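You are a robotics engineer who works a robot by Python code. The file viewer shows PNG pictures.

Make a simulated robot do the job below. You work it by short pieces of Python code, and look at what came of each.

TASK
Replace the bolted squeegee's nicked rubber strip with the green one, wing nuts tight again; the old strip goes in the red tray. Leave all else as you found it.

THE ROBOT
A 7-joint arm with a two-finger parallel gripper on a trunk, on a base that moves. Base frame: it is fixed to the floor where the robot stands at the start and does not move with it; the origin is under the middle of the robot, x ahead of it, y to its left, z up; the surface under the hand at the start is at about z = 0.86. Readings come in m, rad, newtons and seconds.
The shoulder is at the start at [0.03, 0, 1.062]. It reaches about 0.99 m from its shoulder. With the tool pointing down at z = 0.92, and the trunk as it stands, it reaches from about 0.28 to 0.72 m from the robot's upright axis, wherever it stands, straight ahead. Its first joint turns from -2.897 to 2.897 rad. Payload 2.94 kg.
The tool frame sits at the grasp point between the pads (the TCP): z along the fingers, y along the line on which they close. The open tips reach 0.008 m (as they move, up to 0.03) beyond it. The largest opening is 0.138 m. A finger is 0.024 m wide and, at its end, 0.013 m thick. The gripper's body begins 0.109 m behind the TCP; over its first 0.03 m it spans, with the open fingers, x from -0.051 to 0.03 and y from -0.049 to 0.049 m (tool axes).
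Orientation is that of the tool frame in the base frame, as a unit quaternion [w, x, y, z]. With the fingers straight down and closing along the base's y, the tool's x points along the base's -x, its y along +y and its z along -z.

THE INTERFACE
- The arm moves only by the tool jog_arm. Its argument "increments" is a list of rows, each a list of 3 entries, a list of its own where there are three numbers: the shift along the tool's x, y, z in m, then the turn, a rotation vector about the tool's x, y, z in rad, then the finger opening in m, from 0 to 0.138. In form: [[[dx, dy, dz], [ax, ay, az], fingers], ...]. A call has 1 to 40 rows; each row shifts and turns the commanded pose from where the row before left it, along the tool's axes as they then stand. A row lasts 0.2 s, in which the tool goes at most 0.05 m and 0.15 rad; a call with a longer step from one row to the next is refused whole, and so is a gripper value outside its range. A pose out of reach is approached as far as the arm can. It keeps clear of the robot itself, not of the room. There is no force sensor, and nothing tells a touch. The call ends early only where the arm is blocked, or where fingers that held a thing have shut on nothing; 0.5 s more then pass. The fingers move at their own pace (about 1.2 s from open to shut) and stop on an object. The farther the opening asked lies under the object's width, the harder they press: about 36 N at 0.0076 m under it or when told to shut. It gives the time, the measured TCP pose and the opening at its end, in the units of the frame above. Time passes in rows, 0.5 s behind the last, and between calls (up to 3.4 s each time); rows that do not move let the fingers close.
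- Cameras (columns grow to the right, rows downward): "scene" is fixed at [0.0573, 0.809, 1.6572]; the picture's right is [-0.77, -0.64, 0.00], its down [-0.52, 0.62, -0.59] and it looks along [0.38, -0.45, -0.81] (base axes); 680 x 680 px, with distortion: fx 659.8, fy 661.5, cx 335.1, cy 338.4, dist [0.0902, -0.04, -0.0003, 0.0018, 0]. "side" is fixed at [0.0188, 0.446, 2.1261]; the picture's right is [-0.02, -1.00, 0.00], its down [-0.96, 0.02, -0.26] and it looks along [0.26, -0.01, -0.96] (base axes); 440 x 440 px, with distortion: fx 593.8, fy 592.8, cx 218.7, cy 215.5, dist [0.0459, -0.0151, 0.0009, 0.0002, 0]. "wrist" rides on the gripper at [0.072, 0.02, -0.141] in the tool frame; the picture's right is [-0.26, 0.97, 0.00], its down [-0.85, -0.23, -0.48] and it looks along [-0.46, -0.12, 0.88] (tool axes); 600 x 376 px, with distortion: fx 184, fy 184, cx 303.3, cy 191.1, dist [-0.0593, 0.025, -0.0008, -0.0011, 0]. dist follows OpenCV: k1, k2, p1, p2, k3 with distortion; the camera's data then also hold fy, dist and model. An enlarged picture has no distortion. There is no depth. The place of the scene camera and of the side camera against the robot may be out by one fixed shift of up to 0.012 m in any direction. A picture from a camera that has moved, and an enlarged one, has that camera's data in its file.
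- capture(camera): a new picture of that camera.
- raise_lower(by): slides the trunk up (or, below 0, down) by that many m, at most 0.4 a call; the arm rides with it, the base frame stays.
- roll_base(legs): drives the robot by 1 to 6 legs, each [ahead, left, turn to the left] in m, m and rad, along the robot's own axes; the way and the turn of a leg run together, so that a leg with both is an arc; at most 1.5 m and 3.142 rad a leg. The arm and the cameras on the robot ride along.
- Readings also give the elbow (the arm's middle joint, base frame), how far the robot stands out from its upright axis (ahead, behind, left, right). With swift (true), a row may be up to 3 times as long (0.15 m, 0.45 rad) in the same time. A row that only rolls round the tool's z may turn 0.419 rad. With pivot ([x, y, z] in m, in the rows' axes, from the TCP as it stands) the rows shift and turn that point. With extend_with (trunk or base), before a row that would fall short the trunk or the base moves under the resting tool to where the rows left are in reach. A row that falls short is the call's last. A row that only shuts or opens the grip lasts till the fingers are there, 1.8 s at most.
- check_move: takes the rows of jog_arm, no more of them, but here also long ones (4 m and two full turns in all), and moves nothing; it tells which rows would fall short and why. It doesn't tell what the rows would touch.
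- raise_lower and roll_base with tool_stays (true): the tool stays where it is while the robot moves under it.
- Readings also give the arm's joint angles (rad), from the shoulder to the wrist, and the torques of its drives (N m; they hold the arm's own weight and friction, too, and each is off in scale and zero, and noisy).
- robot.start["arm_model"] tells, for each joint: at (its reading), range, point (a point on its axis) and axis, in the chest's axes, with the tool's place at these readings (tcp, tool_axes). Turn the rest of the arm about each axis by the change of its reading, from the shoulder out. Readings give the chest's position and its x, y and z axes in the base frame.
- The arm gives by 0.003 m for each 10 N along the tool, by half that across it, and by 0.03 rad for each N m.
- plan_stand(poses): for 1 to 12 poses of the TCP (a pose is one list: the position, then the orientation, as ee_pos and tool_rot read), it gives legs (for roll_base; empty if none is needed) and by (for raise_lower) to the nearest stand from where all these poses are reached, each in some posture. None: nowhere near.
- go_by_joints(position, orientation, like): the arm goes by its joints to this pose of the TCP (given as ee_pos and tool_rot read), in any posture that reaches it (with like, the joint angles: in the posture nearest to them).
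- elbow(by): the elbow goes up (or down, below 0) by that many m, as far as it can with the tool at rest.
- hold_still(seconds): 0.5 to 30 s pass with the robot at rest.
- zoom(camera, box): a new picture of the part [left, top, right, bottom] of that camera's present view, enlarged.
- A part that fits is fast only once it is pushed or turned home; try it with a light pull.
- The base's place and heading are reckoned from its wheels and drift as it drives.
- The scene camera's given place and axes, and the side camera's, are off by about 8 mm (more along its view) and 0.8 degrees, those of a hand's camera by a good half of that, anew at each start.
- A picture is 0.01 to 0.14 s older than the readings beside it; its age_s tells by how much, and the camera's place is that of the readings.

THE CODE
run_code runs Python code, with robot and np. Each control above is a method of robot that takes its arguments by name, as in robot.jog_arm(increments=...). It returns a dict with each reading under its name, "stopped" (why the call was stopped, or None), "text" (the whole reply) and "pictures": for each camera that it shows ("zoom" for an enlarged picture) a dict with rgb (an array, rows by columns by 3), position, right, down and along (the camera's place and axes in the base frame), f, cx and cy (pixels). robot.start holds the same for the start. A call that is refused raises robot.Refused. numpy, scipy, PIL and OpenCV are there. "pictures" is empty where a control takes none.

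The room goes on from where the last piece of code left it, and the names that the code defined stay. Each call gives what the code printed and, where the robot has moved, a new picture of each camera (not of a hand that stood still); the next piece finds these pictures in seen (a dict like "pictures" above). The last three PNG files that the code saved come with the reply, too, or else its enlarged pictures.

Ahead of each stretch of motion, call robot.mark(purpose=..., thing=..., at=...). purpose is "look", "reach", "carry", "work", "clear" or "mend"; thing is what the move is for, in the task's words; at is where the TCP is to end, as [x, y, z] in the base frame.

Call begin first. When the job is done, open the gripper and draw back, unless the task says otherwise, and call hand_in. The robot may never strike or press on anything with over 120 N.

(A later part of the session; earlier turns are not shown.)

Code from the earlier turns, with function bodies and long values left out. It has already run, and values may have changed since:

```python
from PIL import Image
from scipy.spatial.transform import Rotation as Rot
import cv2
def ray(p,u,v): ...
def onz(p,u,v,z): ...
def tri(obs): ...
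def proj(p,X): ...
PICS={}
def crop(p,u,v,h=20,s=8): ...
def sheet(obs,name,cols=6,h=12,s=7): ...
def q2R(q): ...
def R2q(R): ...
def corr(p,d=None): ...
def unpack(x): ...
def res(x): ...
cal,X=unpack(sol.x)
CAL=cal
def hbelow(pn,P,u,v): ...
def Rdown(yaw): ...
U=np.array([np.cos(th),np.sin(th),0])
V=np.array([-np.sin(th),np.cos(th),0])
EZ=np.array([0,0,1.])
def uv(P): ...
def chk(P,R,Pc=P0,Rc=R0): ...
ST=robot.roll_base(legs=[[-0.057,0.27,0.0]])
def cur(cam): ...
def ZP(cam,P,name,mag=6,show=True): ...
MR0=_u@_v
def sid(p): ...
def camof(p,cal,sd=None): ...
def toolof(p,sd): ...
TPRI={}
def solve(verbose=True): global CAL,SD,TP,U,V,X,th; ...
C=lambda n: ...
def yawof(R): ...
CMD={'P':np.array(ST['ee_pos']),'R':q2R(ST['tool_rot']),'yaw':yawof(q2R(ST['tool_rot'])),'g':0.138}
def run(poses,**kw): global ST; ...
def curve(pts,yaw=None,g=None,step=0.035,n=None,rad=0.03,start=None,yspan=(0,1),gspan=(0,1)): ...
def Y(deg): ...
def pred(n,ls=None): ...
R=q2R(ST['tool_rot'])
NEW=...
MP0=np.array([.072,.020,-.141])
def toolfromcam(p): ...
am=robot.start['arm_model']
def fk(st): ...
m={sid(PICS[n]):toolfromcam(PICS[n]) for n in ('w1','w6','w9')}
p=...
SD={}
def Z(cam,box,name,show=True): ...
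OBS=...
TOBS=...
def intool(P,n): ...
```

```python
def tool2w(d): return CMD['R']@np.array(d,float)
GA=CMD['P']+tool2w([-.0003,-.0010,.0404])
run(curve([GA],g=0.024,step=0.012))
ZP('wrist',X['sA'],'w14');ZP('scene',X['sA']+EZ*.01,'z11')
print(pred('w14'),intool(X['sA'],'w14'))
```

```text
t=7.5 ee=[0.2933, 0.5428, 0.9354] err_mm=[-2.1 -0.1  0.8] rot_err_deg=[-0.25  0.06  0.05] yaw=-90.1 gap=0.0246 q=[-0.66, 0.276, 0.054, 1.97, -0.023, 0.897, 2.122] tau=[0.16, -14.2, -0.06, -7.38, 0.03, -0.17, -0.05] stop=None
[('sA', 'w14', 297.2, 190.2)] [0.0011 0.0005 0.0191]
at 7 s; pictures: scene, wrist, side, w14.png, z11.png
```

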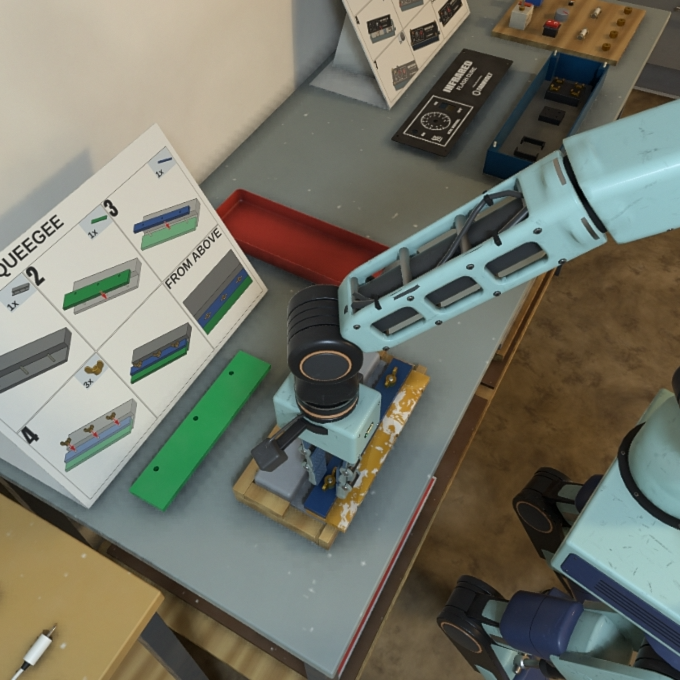

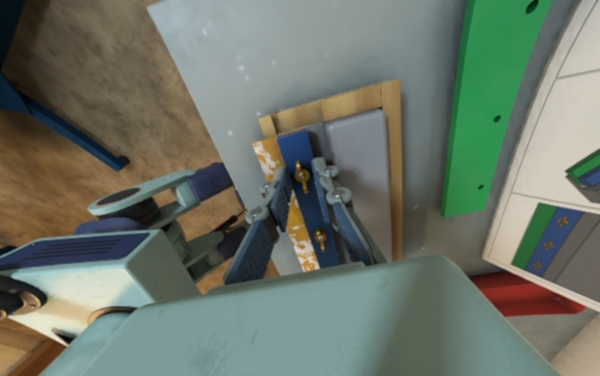

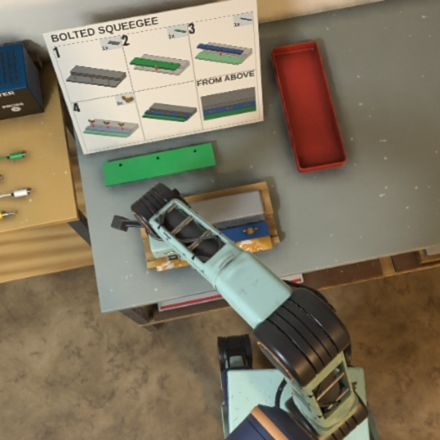

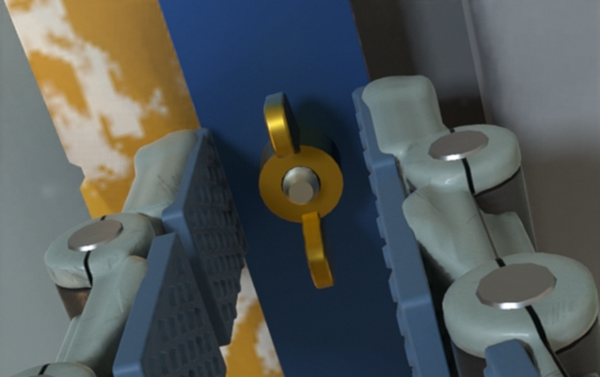

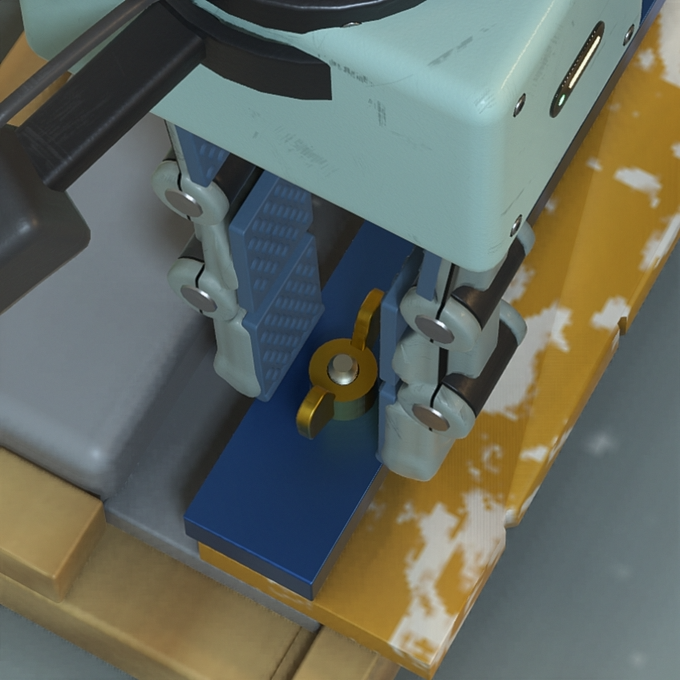

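```python
from scipy.ndimage import map_coordinates,gaussian_filter
from scipy.optimize import minimize
def projN(p,Xs):
    q=np.asarray(Xs)-p['position'];z=q@p['along']
    return np.stack([p['cx']+p['f']*(q@p['right'])/z,p['cy']+p['f']*(q@p['down'])/z],-1)
def CT(n):
    """wrist picture as a camera in the tool frame"""
    q=dict(PICS[n]);d=CAL['wrist'];q['position']=MP0+MR0@d[:3];q['right'],q['down'],q['along']=(MR0@Rot.from_rotvec(d[3:]).as_matrix()).T;return q
ANG=np.linspace(0,2*np.pi,72,endpoint=False);RING=np.stack([np.cos(ANG),np.sin(ANG),0*ANG],1)
def samp(im,uv_): return np.stack([map_coordinates(im[...,c],[uv_[...,1],uv_[...,0]],order=1,mode='nearest') for c in range(3)],-1)
def fitcirc(p,c0,radii,rng=0.003,out=None):
    im=gaussian_filter(p['rgb'].astype(float),(0.7,0.7,0));c0=np.array(c0,float)
    dl=1.3*np.linalg.norm(c0-p['position'])/p['f']
    def score(D):
        D=np.atleast_2d(D);c=c0+np.c_[D,np.zeros(len(D))];s=0
        for r in radii:
            a=samp(im,projN(p,c[:,None]+RING*(r-dl)));b=samp(im,projN(p,c[:,None]+RING*(r+dl)))
            s=s+np.sqrt(np.linalg.norm(a-b,axis=-1)+4).mean(1)
        return s/len(radii)
    g=np.arange(-rng,rng+1e-9,0.00015);G=np.array([(a,b) for a in g for b in g]);d=G[np.argmax(score(G))]
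    g=np.arange(-2e-4,2.01e-4,2e-5);G=d+np.array([(a,b) for a in g for b in g]);s=score(G);d=G[np.argmax(s)]
    c=c0+[d[0],d[1],0]
    if out is not None:
        u,v=projN(p,c);h=int(max(radii)*1.9*p['f']/np.linalg.norm(c-p['position']))+4;k=max(1,int(160/h))
        a=crop(p,u,v,h,k)
        for r in radii:
            for q in projN(p,c+RING[::2]*r): cv2.circle(a,tuple(np.round((q-[u,v])*k+h*k).astype(int).tolist()),1,(255,0,0),-1)
        out.append(cv2.resize(a,(320,320)))
    return c,float(s.max())
def showt(T,name='fit'): Image.fromarray(np.hstack(T)).save(name+'.png')
T=[]
for n in ('z7','s1','w6','w9'):
    c,s=fitcirc(C(n),X['sA']-EZ*.003,[.007,.0033],out=T);print(n,c,s);globals()['_o'+n]=(C(n),*projN(C(n),c))
hubA=tri([_oz7,_os1,_ow6,_ow9]);print(hubA)
print(fitcirc(CT('w14'),[0,0,.0191+.003],[.007,.0033],out=T));showt(T)
print('cam pose',PICS['w14']['ee'],'fk',fk(ST)[0],'cmd',CMD['P'])
```

```text
z7 [0.2951 0.5436 0.9125] 8.055839496484433
s1 [0.295  0.5432 0.9125] 8.32861242433936
w6 [0.295  0.5433 0.9125] 8.182150576611633
w9 [0.295  0.5433 0.9125] 7.523966321448901
(array([0.2951, 0.5433, 0.9123]), [0.0001887899226648698, 9.034258910393429e-05, 2.4460680141894583e-05, 0.0001219162920512512])
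(array([0.0006, 0.001 , 0.0221]), 7.082843358670301)
cam pose [0.2947 0.5423 0.9346] fk [0.2937 0.5438 0.9352] cmd [0.2954 0.5429 0.9346]
at 7 s; pictures: fit.png
```

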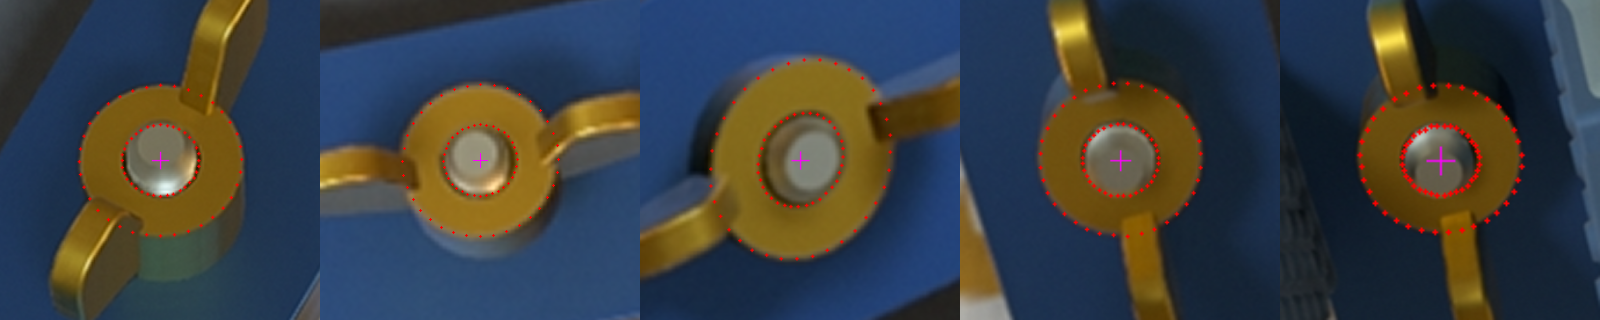

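```python
def grip(g,n=1): return [(CMD['P'],CMD['yaw'],g)]*n
def roll(yaw,start=None,rate=0.36):
    P0,y0,g0=start if start is not None else (CMD['P'],CMD['yaw'],CMD['g'])
    n=int(np.ceil(abs(yaw-y0)/rate))+1;w=np.ones(n);w[0]=w[-1]=.5;e=np.cumsum(w)/w.sum()
    return [(P0,y0+(yaw-y0)*t,g0) for t in e]
NI=[20]
def look(P,zt=0.022,show=True):
    NI[0]+=1;k=NI[0]
    Z('wrist',[253,146,353,209],f'w{k}',show);ZP('scene',P,f'z{k}',show=show);return f'w{k}',f'z{k}'
GA=CMD['P']+tool2w([.0005,.0008,0])
robot.mark(purpose='work',thing='left wing nut',at=GA.tolist())
run([(GA,CMD['yaw'],0.021),(GA,CMD['yaw'],0.0)])
w,z=look(X['sA'],show=False);T=[];print(fitcirc(CT(w),[0,0,.0223],[.007,.0033],out=T),PICS[w]['ee'])
run(roll(Y(0),rate=0.25))
w,z=look(X['sA']);print(fitcirc(CT(w),[0,0,.0223],[.007,.0033],out=T),PICS[w]['ee']);showt(T)
```

```text
t=8.5 ee=[0.2947, 0.5445, 0.9356] err_mm=[-1.4  0.9  1. ] rot_err_deg=[-0.25  0.06  0.05] yaw=-90.1 gap=0.0141 q=[-0.66, 0.278, 0.054, 1.969, -0.023, 0.897, 2.121] tau=[0.09, -14.85, -0.03, -7.65, 0.04, -0.1, -0.08] stop=None
(array([0.0001, 0.0002, 0.0223]), 5.682785486265684) [0.2948 0.5433 0.9356]
t=10.5 ee=[0.2951, 0.5449, 0.9358] err_mm=[-1.   1.3  1.2] rot_err_deg=[ 0.12 -0.1   0.26] yaw=0.0 gap=0.0141 q=[-0.44, 0.286, 0.304, 1.97, -0.105, 0.895, 0.616] tau=[0.15, -12.56, 0.95, -7.09, 0.01, 0.21, -0.06] stop=None
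(array([0.0002, 0.0002, 0.0223]), 6.732064633569948) [0.2949 0.5439 0.9357]
at 10 s; pictures: scene, wrist, side, w22.png, z22.png, fit.png
```

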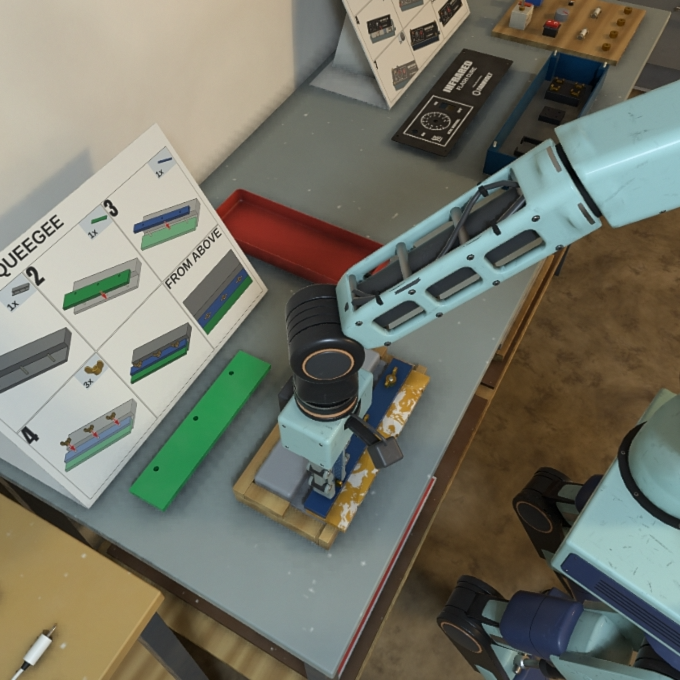

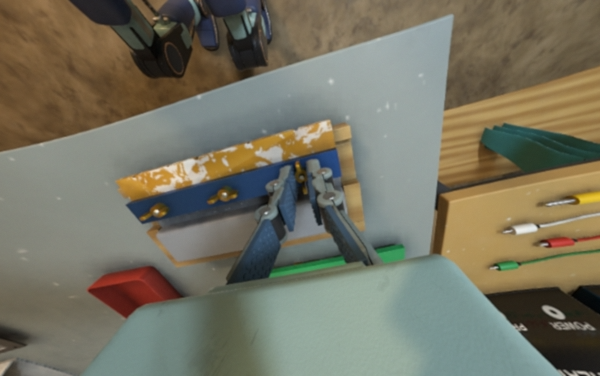

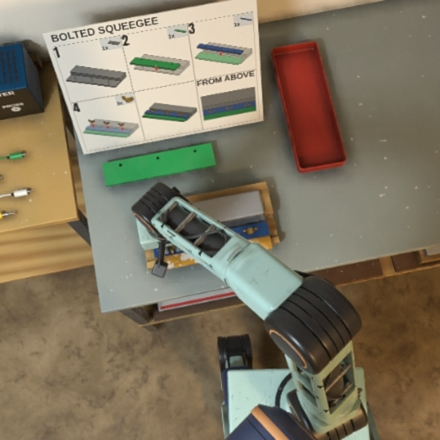

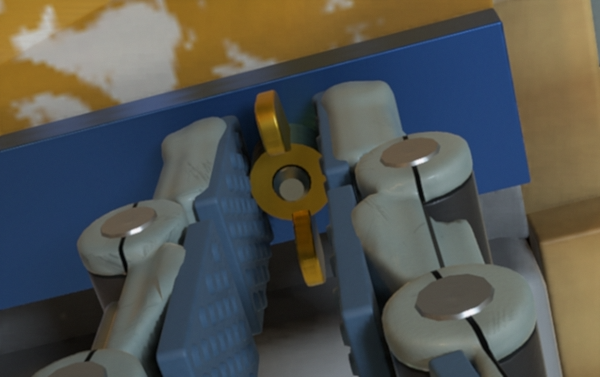

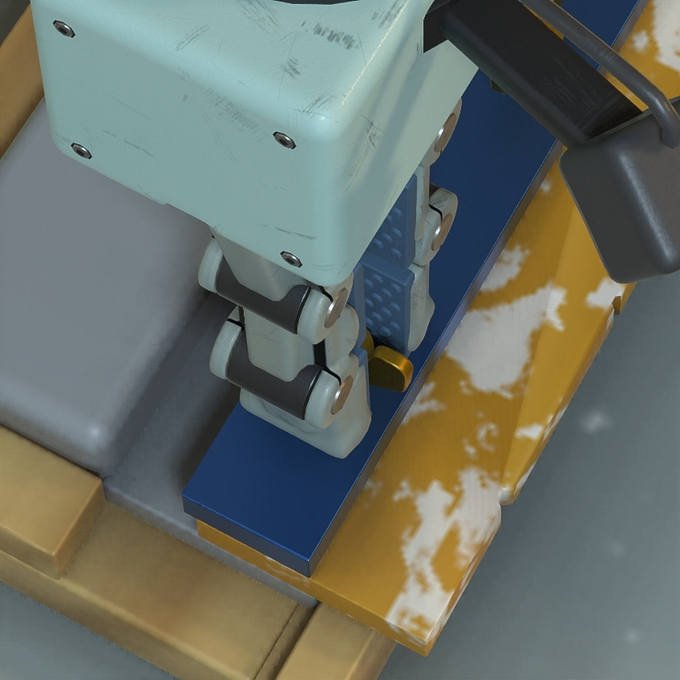

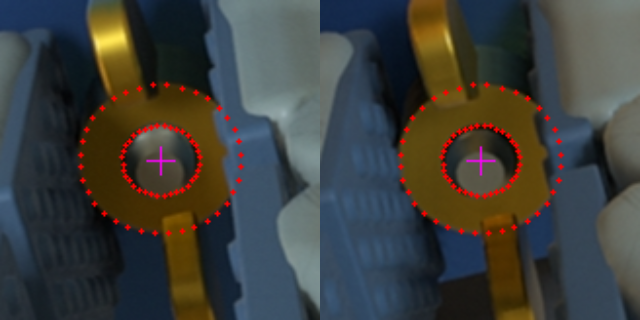

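```python
def nutinfo(w,T=None,zh=0.0223):
    p=CT(w);c,s=fitcirc(p,[0,0,zh],[.007,.0033],out=T)
    t,s2=fitcirc(p,c-[0,0,.002],[.002],rng=0.0018,out=T)
    o=p['position'];d=t-o;k=((c-o)[:2]@d[:2])/(d[:2]@d[:2]);q=o+k*d
    print(w,'hub',(c*1e3).round(2),'stud proud mm',round((c[2]-q[2])*1e3,2),'lat',round(np.linalg.norm((q-c)[:2])*1e3,2),'scores',round(s,1),round(s2,1),'ee',PICS[w]['ee'])
    return c
T=[];nutinfo('w14');nutinfo('w21');nutinfo('w22',T)
run(roll(Y(180)))
print(ST['text'])
w,z=look(X['sA']);nutinfo(w,T);showt(T)
```

```text
w14 hub [ 0.54  1.03 22.3 ] stud proud mm 3.05 lat 0.09 scores 7.1 6.0 ee [0.2947 0.5423 0.9346]
w21 hub [ 0.06  0.21 22.3 ] stud proud mm 2.9 lat 0.0 scores 5.7 5.8 ee [0.2948 0.5433 0.9356]
w22 hub [ 0.19  0.24 22.3 ] stud proud mm 2.95 lat 0.06 scores 6.7 7.4 ee [0.2949 0.5439 0.9357]
t=12.8 ee=[0.2949, 0.5445, 0.9357] err_mm=[-1.2  0.9  1.1] rot_err_deg=[ 0.12 -0.1   0.03] yaw=180.0 gap=0.0141 q=[0.044, 0.4, 0.897, 1.97, -0.38, 0.946, -2.274] tau=[0.21, -11.59, 3.07, -7.73, -0.17, -0.62, -0.06] stop=None
time: 12.8
ee_pos: [0.2949, 0.5445, 0.9357]
tool_rot: [-0.001, 0.996, 0.091, 0.001]
finger_gap: 0.0141
joint angles: [0.044, 0.4, 0.897, 1.97, -0.38, 0.946, -2.274]
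joint torques: [0.21, -11.59, 3.07, -7.73, -0.17, -0.62, -0.06]
elbow: [0.1349, 0.286, 1.3873]
joints allow a turn about the tool's z of: [5.76, -1.396]
trunk travel left (down, up): [-0.282, 0.171]
robot x, y, heading: [-0.0582, 0.266, 0.006]
stands out: [0.452, 0.283, 0.327, 0.283]
chest position: [-0.0587, 0.2659, 1.0621]
chest axes: [[1.0, 0.0059, 0.0003], [-0.0059, 1.0, 0.0004], [-0.0003, -0.0004, 1.0]]
w23 hub [ 0.04  0.21 22.3 ] stud proud mm 2.15 lat 0.02 scores 6.0 5.6 ee [0.2952 0.5431 0.9365]
at 13 s; pictures: scene, wrist, side, w23.png, z23.png, fit.png
```

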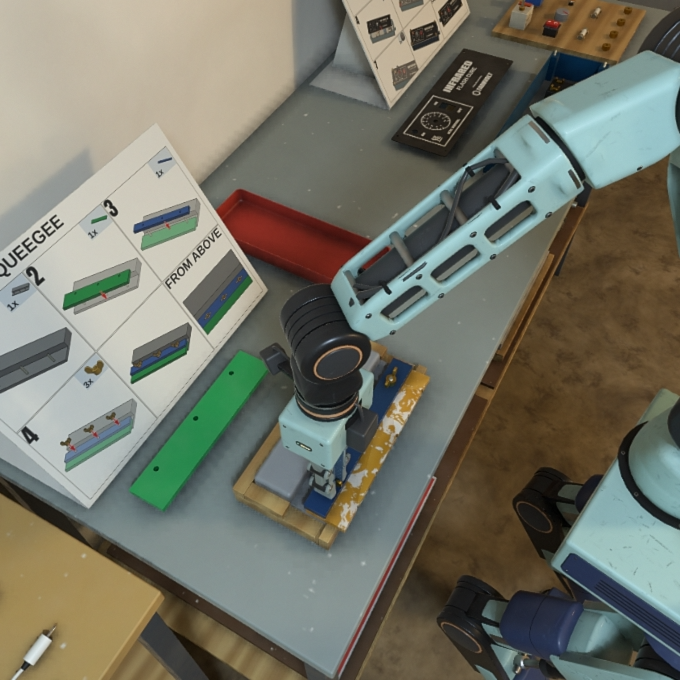

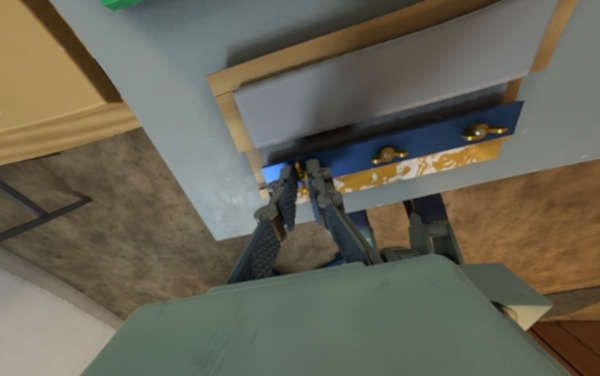

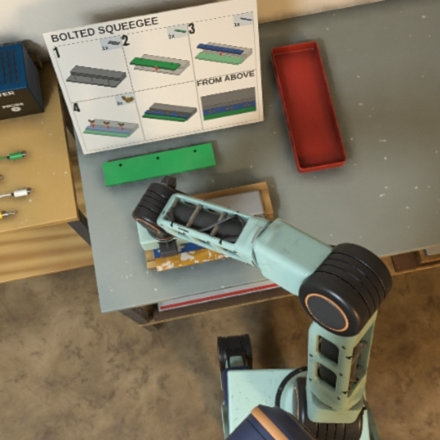

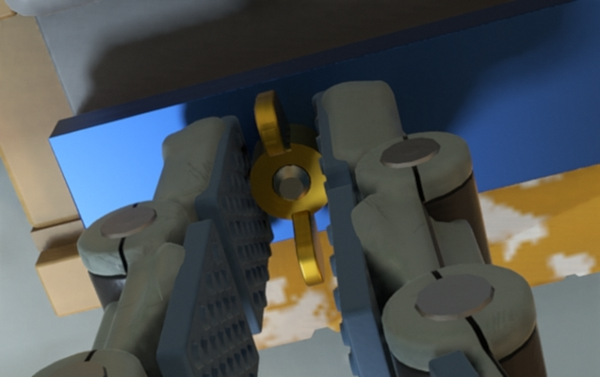

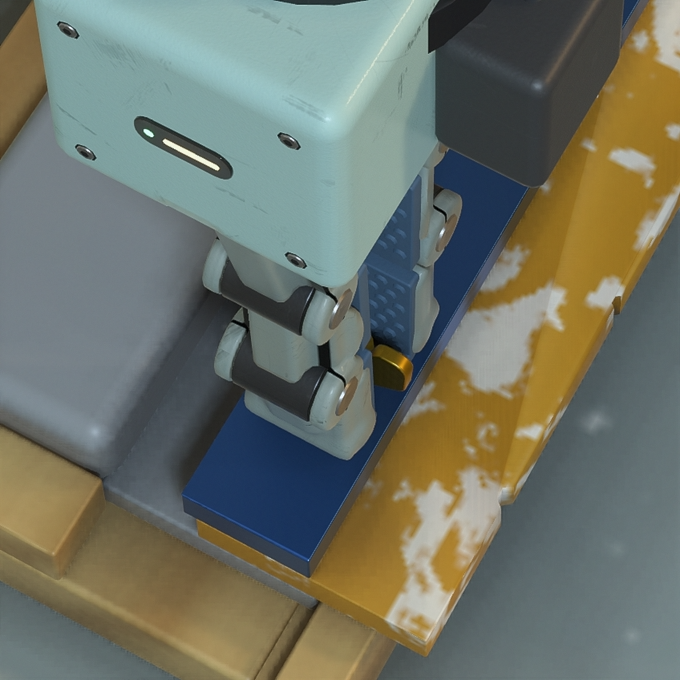

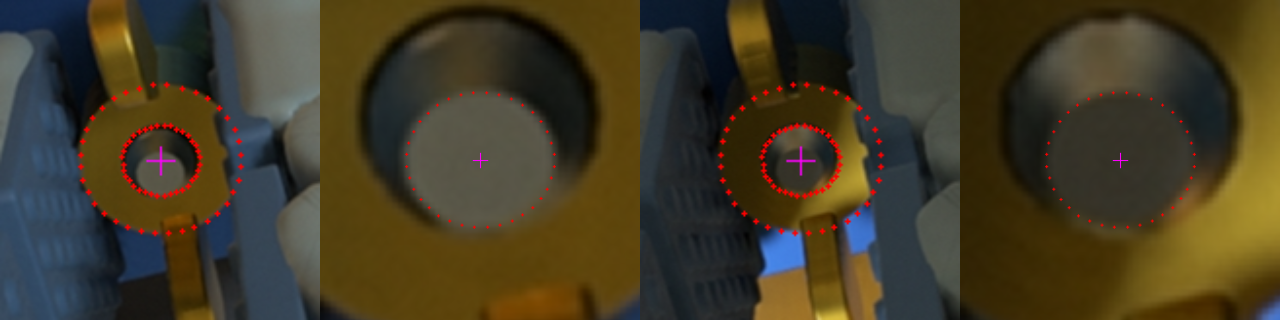

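```python
run(curve([GA+EZ*0.0025],yaw=Y(222)))
T=[];w,z=look(X['sA'],show=False);nutinfo(w,T);showt(T)
print(ST['joints allow a turn about the tool\'s z of'])
```

```text
t=14.4 ee=[0.2949, 0.5439, 0.9353] err_mm=[-1.2  0.3 -1.8] rot_err_deg=[-0.1   0.21 -0.2 ] yaw=222.0 gap=0.0141 q=[0.173, 0.49, 1.087, 1.967, -0.517, 1.0, -2.889] tau=[0.11, -13.1, 5.01, -8.88, -0.01, -0.21, -0.01] stop=None
w24 hub [ 0.07  0.21 22.3 ] stud proud mm 2.07 lat 0.03 scores 5.6 5.8 ee [0.2958 0.544  0.9362]
[6.283, -0.524]
at 14 s; pictures: scene, wrist, side, fit.png
```

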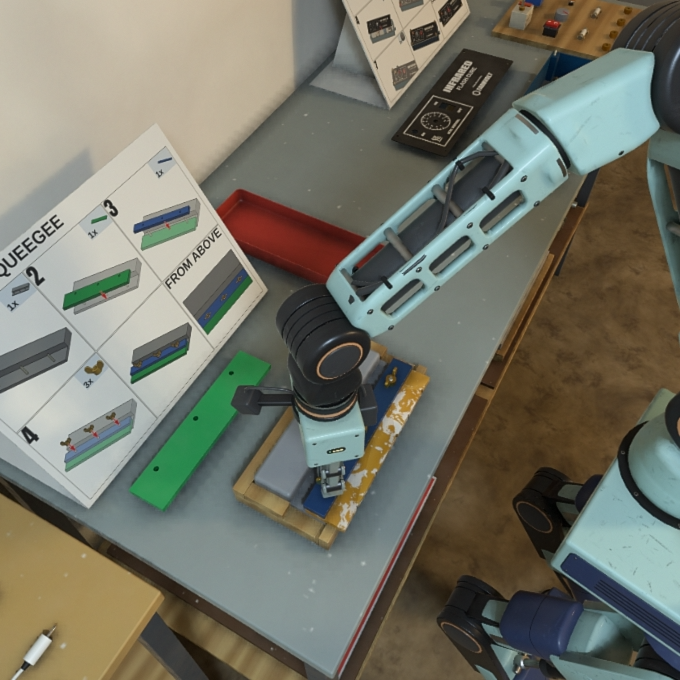

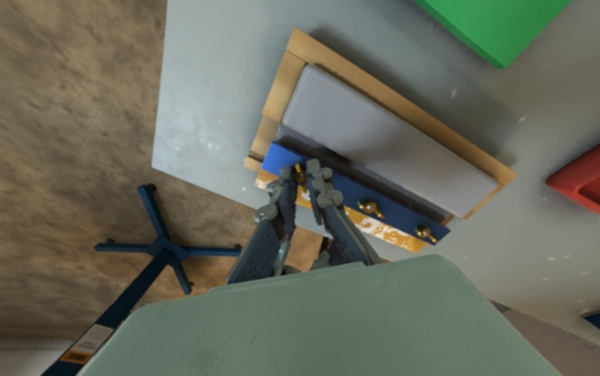

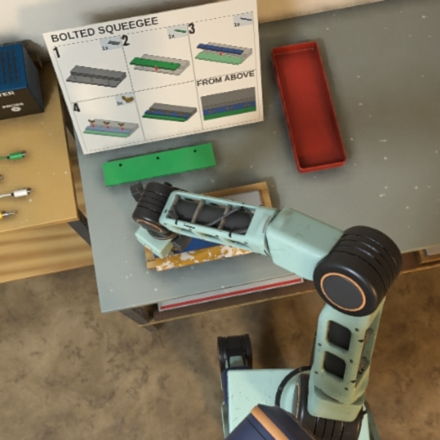

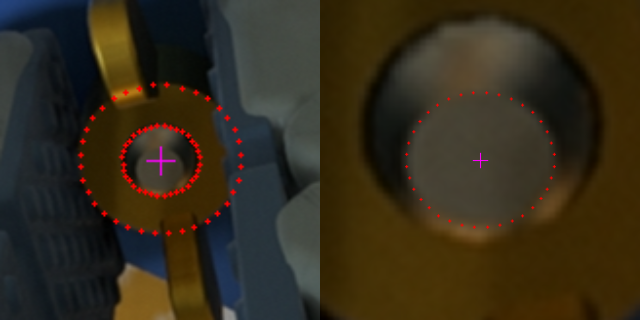

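```python
def rewind(P,yaw):
    ps=[(CMD['P'],CMD['yaw'],0.044),(P,CMD['yaw']+np.sign(yaw-CMD['yaw'])*0.12,0.044)]
    ps+=roll(yaw,start=ps[-1],rate=0.41)
    return run(ps)
rewind(GA+EZ*.0009,Y(-138))
T=[];w,z=look(X['sA']);nutinfo(w,T);showt(T)
```

```text
t=19.0 ee=[0.2952, 0.5458, 0.9352] err_mm=[-0.9  2.2 -0.3] rot_err_deg=[ 0.   0.  -0.2] yaw=-138.0 gap=0.0438 q=[-0.794, 0.279, -0.101, 1.967, 0.035, 0.899, 2.909] tau=[-0.15, -13.19, -0.51, -6.82, 0.05, 0.32, 0.0] stop=None
w25 hub [-0.71  0.49 22.3 ] stud proud mm 1.9 lat 0.05 scores 6.5 5.6 ee [0.2937 0.5448 0.9361]
at 19 s; pictures: scene, wrist, side, w25.png, z25.png, fit.png
```

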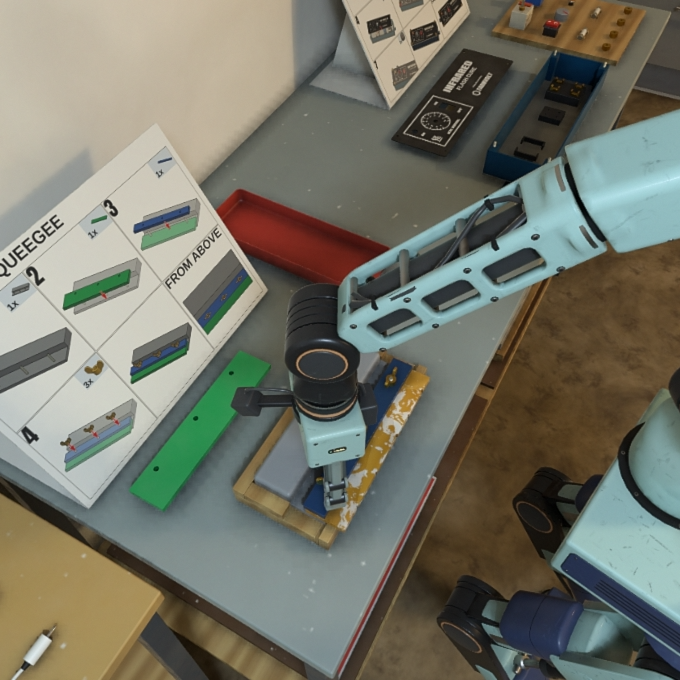

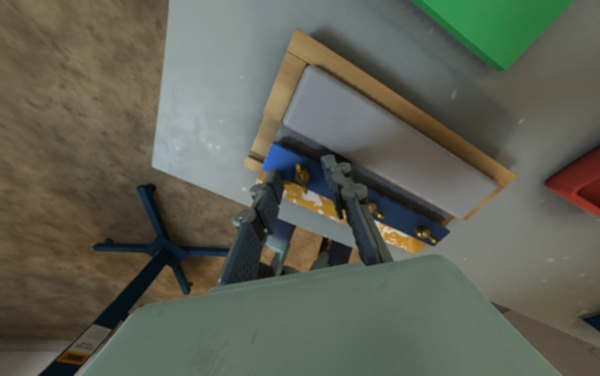

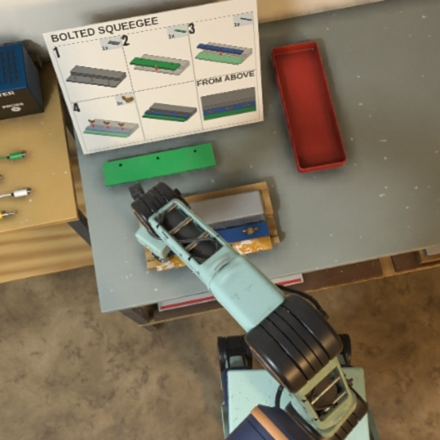

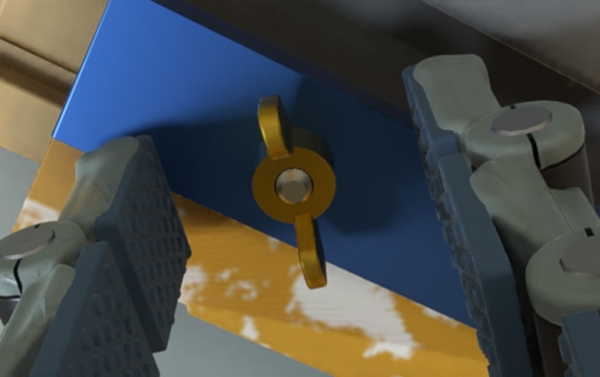

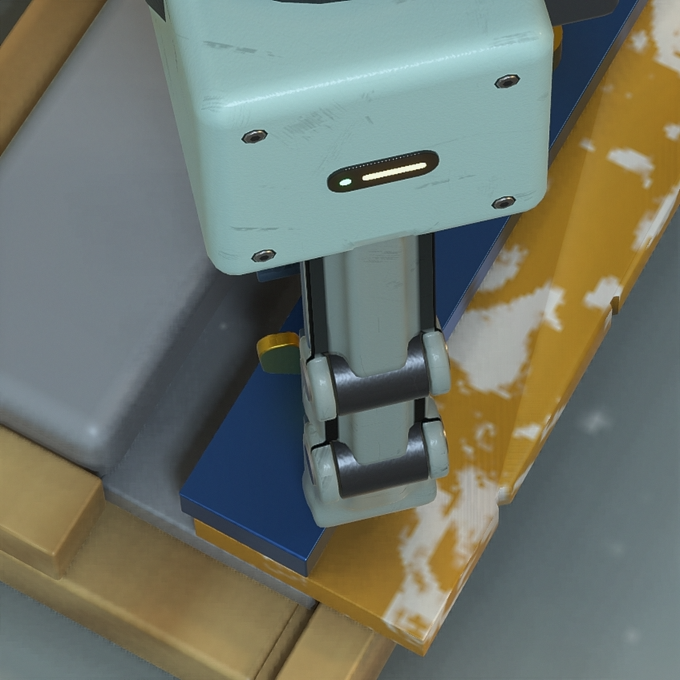

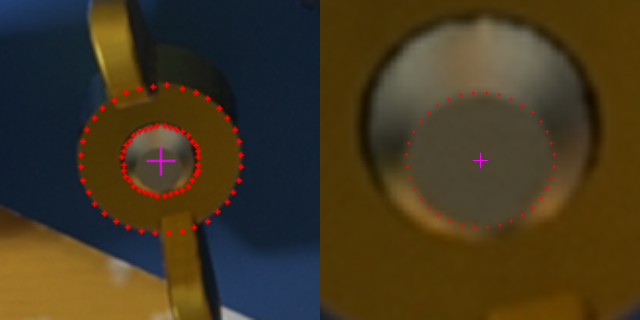

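```python
def stroke(P,yaw,dz,rate=0.40):
    y0=CMD['yaw'];s=np.sign(yaw-y0)
    ps=[(P,y0,0.024),(P,y0,0.0),(P+EZ*dz*.5,y0+s*.12,0.0)]
    ps+=roll(yaw-s*.1,start=ps[-1],rate=rate)+[(P+EZ*dz,yaw,0.0)]
    return run(ps)
GA1=CMD['P']+tool2w([-.0006,.0003,0])
stroke(GA1,Y(222),0.003)
T=[];w,z=look(X['sA']);nutinfo(w,T);showt(T)
```

```text
t=24.4 ee=[0.2946, 0.5446, 0.9376] err_mm=[-1.4  1.7 -0.9] rot_err_deg=[ 0.   0.  -0.2] yaw=222.0 gap=0.0138 q=[0.19, 0.496, 1.11, 1.969, -0.529, 1.005, -2.876] tau=[0.61, -13.55, 4.92, -9.21, -0.18, -0.18, -0.05] stop=None
w26 hub [-0.19  0.17 22.3 ] stud proud mm 1.28 lat 0.03 scores 5.8 6.6 ee [0.2951 0.5434 0.9367]
at 24 s; pictures: scene, wrist, side, w26.png, z26.png, fit.png
```

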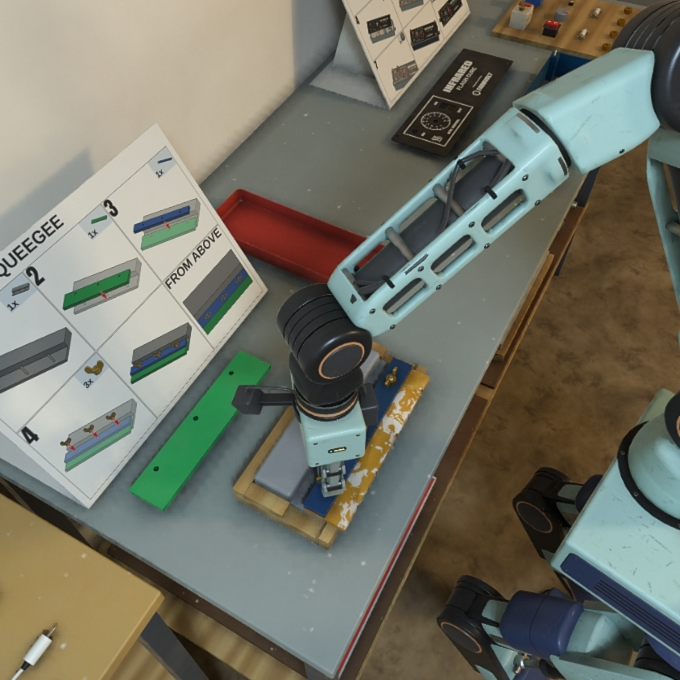

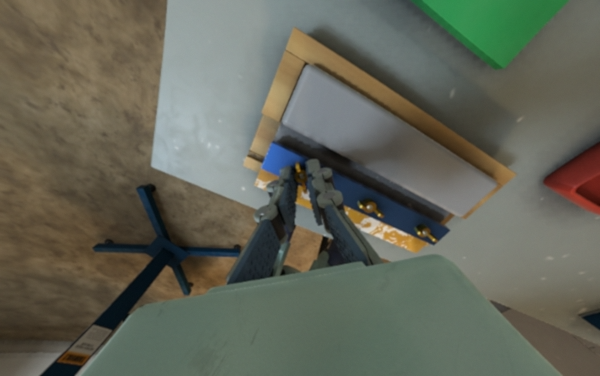

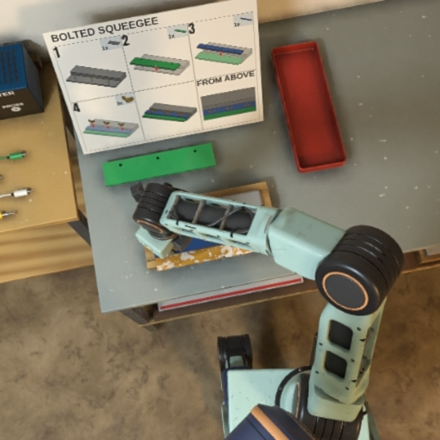

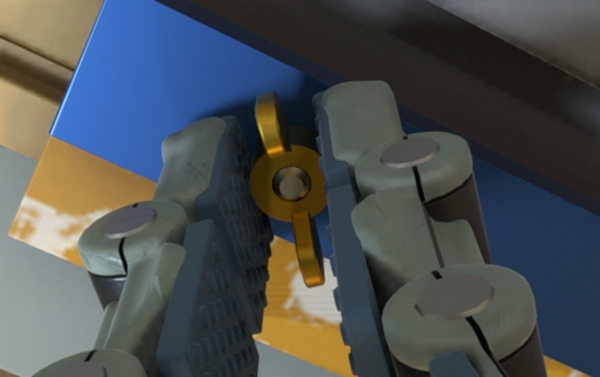

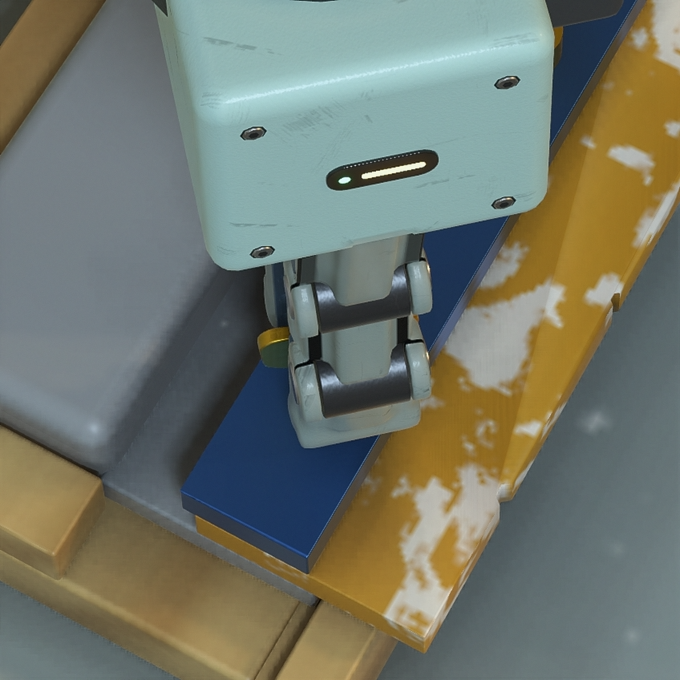

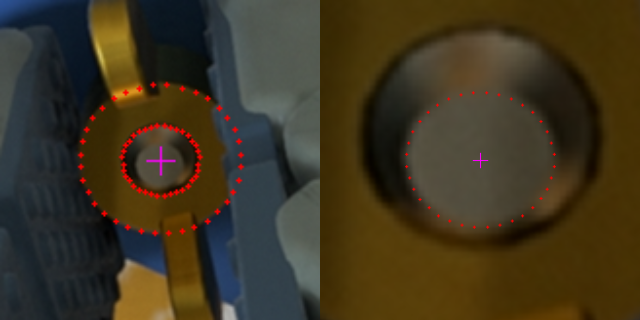

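```python
def nutinfo(w,T=None,zh=0.0223,exp=1.0):
    p=CT(w);c,s=fitcirc(p,[0,0,zh],[.007,.0033],out=T)
    im=gaussian_filter(p['rgb'].astype(float),(0.7,0.7,0));o=p['position'];best=[]
    for h in np.arange(-8,4,0.05):
        t=c-[0,0,h*1e-3];pts=t+RING*.002
        q=o+(pts-o)*((c[2]-o[2])/(t[2]-o[2]));vis=np.linalg.norm(q-c,axis=1)<(.0029 if h<.5 else 1)
        if vis.sum()<10: continue
        a=samp(im,projN(p,t+RING*.0018));b=samp(im,projN(p,t+RING*.0022))
        best.append((np.sqrt(np.linalg.norm(a-b,axis=-1)+4)[vis].mean(),h))
    s2,h=max(best)
    print(w,'hub',(c*1e3).round(2),'stud proud mm',round(h,2),'scores',round(s,1),round(s2,1),'ee',PICS[w]['ee'])
    return c,h
def shift(n0,n1,P,h=30):
    a,b=PICS[n0],PICS[n1];u,v=proj(C(n0),P);u1,v1=proj(C(n1),P)
    A=cv2.getRectSubPix(a['rgb'],(2*h,2*h),(u,v));B=cv2.getRectSubPix(b['rgb'],(2*h+30,2*h+30),(u1,v1))
    r=cv2.matchTemplate(cv2.resize(B,None,fx=4,fy=4,interpolation=cv2.INTER_CUBIC),cv2.resize(A,None,fx=4,fy=4,interpolation=cv2.INTER_CUBIC),cv2.TM_CCOEFF_NORMED)
    j,i=np.unravel_index(r.argmax(),r.shape);return (i/4-15,j/4-15,round(float(r.max()),2))
for n in ('z21','z22','z23','z24','z25','z26'): print(n,shift('z7',n,X['o2']+U*.005-V*.005,25))
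for w in ('w22','w24','w26'): nutinfo(w)
rewind(GA1+EZ*.001,Y(-138))
T=[];w,z=look(X['sA'],show=False);c,h=nutinfo(w,T);print(shift('z7',z,X['o2']+U*.005-V*.005,25))
assert np.hypot(c[0],c[1])<.002
GA2=CMD['P']+tool2w([c[0]*.7,(c[1]-.0002)*.7,0])
stroke(GA2,Y(222),0.0022)
w,z=look(X['sA']);nutinfo(w,T);showt(T);print(shift('z7',z,X['o2']+U*.005-V*.005,25))
```

```text
z21 (np.float64(0.25), np.float64(0.0), 0.98)
z22 (np.float64(0.25), np.float64(0.0), 0.98)
z23 (np.float64(0.25), np.float64(0.0), 0.98)
z24 (np.float64(-3.0), np.float64(-0.25), 0.98)
z25 (np.float64(-2.25), np.float64(-0.25), 0.97)
z26 (np.float64(-1.25), np.float64(-3.75), 0.98)
w22 hub [ 0.19  0.24 22.3 ] stud proud mm 2.95 scores 6.7 7.2 ee [0.2949 0.5439 0.9357]
w24 hub [ 0.07  0.21 22.3 ] stud proud mm 2.05 scores 5.6 5.7 ee [0.2958 0.544  0.9362]
w26 hub [-0.19  0.17 22.3 ] stud proud mm 1.3 scores 5.8 6.4 ee [0.2951 0.5434 0.9367]
t=29.1 ee=[0.2941, 0.5448, 0.9377] err_mm=[-1.9  1.9  1.2] rot_err_deg=[-0.1  -0.05 -0.35] yaw=-138.0 gap=0.044 q=[-0.778, 0.274, -0.084, 1.969, 0.024, 0.899, 2.922] tau=[-0.37, -14.58, -0.62, -8.07, -0.12, 0.0, 0.01] stop=None
w27 hub [ 0.04  0.53 22.3 ] stud proud mm 1.1 scores 6.4 5.1 ee [0.2947 0.5437 0.9368]
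(np.float64(-1.0), np.float64(-3.0), 0.96)
t=34.1 ee=[0.2943, 0.5432, 0.9378] err_mm=[-1.9  0.4 -0.9] rot_err_deg=[-0.1  -0.05  0.16] yaw=222.0 gap=0.0139 q=[0.195, 0.501, 1.121, 1.969, -0.536, 1.012, -2.876] tau=[0.03, -12.99, 4.1, -8.28, -0.24, 0.06, -0.07] stop=None
w28 hub [ 0.11  0.21 22.3 ] stud proud mm 0.35 scores 5.9 7.7 ee [0.2959 0.5422 0.9377]
(np.float64(2.25), np.float64(-2.75), 0.98)
at 34 s; pictures: scene, wrist, side, w28.png, z28.png, fit.png
```

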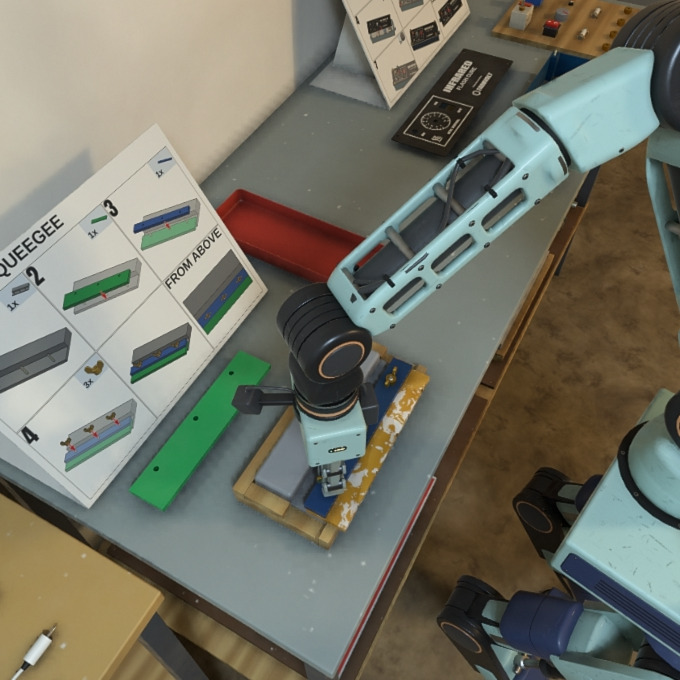

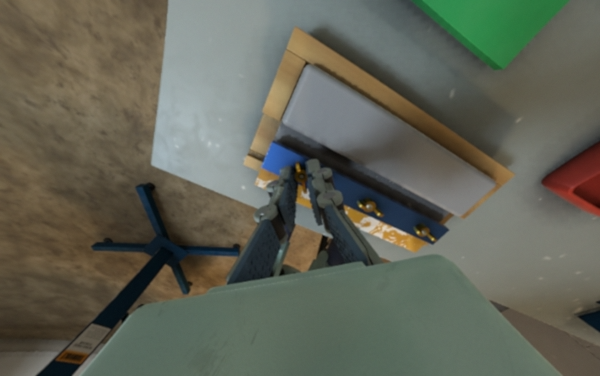

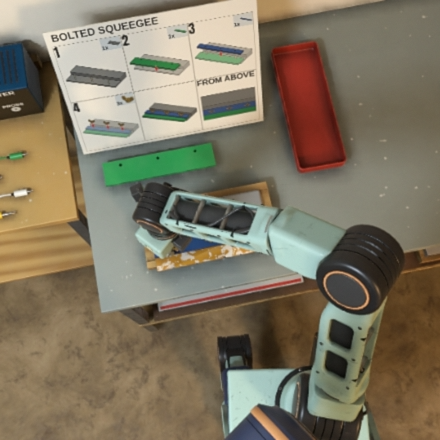

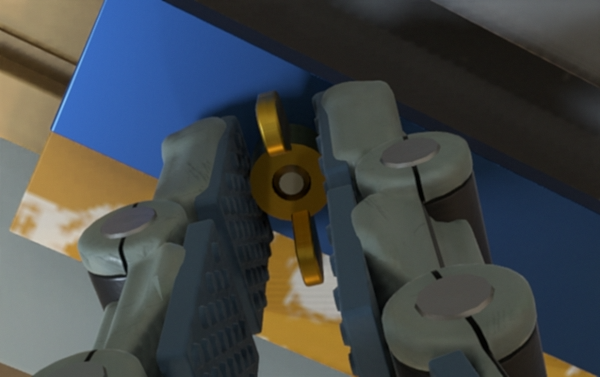

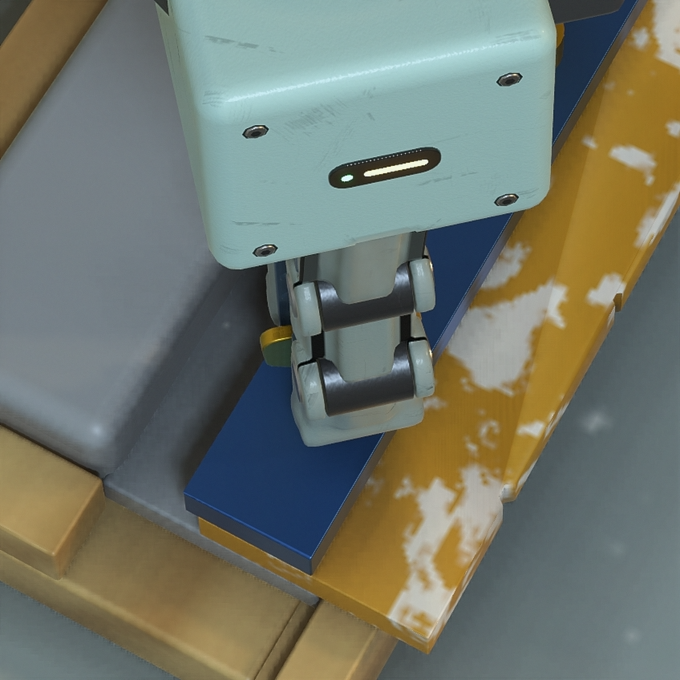

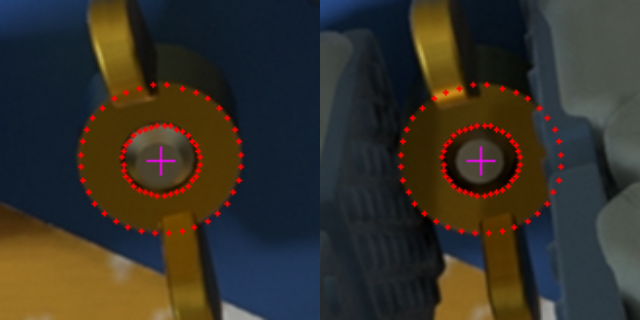

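```python
def unscrew(key,G,y0,y1,nmax,hprev):
    """G: last grasp pose. returns (G,h,free)"""
    T=[]
    for i in range(nmax):
        assert rewind(G+EZ*.001,Y(y0))
        w,z=look(X[key],show=False);c,h0=nutinfo(w)
        assert np.hypot(c[0],c[1])<.002
        G=CMD['P']+tool2w([c[0]*.5,(c[1]-.0004)*.5,0])
        assert stroke(G,Y(y1),0.0025)
        w,z=look(X[key],show=False);c,h=nutinfo(w,T)
        free=hprev-h>1.6;hprev=h
        if free or abs(ST['finger_gap']-.014)>.001: break
    for n in (w,z): Image.fromarray(PICS[n]['rgb']).save(n+'.png')
    showt(T);print('free',free)
    return G,h,free
G,h,free=unscrew('sA',GA2,-138,222,3,0.35)
```

```text
t=38.7 ee=[0.2954, 0.544, 0.9377] err_mm=[-0.8  1.2  0.2] rot_err_deg=[-0.05  0.1  -0.2 ] yaw=-138.0 gap=0.0441 q=[-0.771, 0.276, -0.077, 1.965, 0.026, 0.902, 2.918] tau=[0.35, -14.89, -0.49, -7.62, 0.02, -0.09, -0.02] stop=None
w29 hub [-0.98  0.06 22.3 ] stud proud mm 0.35 scores 6.0 6.2 ee [0.2961 0.5424 0.9382]
t=43.9 ee=[0.2956, 0.5428, 0.9377] err_mm=[-0.1  0.3 -2.3] rot_err_deg=[ 0.05 -0.1   0.06] yaw=222.0 gap=0.0142 q=[0.204, 0.501, 1.129, 1.972, -0.543, 1.007, -2.868] tau=[0.14, -12.72, 4.35, -8.2, -0.06, -0.09, -0.05] stop=None
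w30 hub [ 0.13  0.17 22.3 ] stud proud mm -0.65 scores 6.0 7.5 ee [0.2958 0.5433 0.9393]
t=48.5 ee=[0.2939, 0.5436, 0.939] err_mm=[-1.8  1.1  0.5] rot_err_deg=[-0.36 -0.05 -0.3 ] yaw=-138.0 gap=0.0439 q=[-0.766, 0.274, -0.066, 1.967, 0.019, 0.906, 2.927] tau=[0.14, -14.38, -0.46, -7.97, -0.12, 0.03, 0.01] stop=None
w31 hub [ 0.39  1.35 22.3 ] stud proud mm -0.7 scores 5.9 6.4 ee [0.2949 0.544  0.9386]
t=54.0 ee=[0.2958, 0.5424, 0.9405] err_mm=[-0.4  0.  -0.5] rot_err_deg=[ 0.05 -0.1   0.06] yaw=222.0 gap=0.0139 q=[0.208, 0.503, 1.136, 1.965, -0.541, 1.019, -2.868] tau=[0.56, -11.67, 4.37, -6.9, -0.12, -0.07, -0.01] stop=None
w32 hub [-0.45  0.13 22.3 ] stud proud mm -3.15 scores 6.1 5.2 ee [0.2949 0.542  0.9406]
free True
at 54 s; pictures: scene, wrist, side, w32.png, z32.png, fit.png
```

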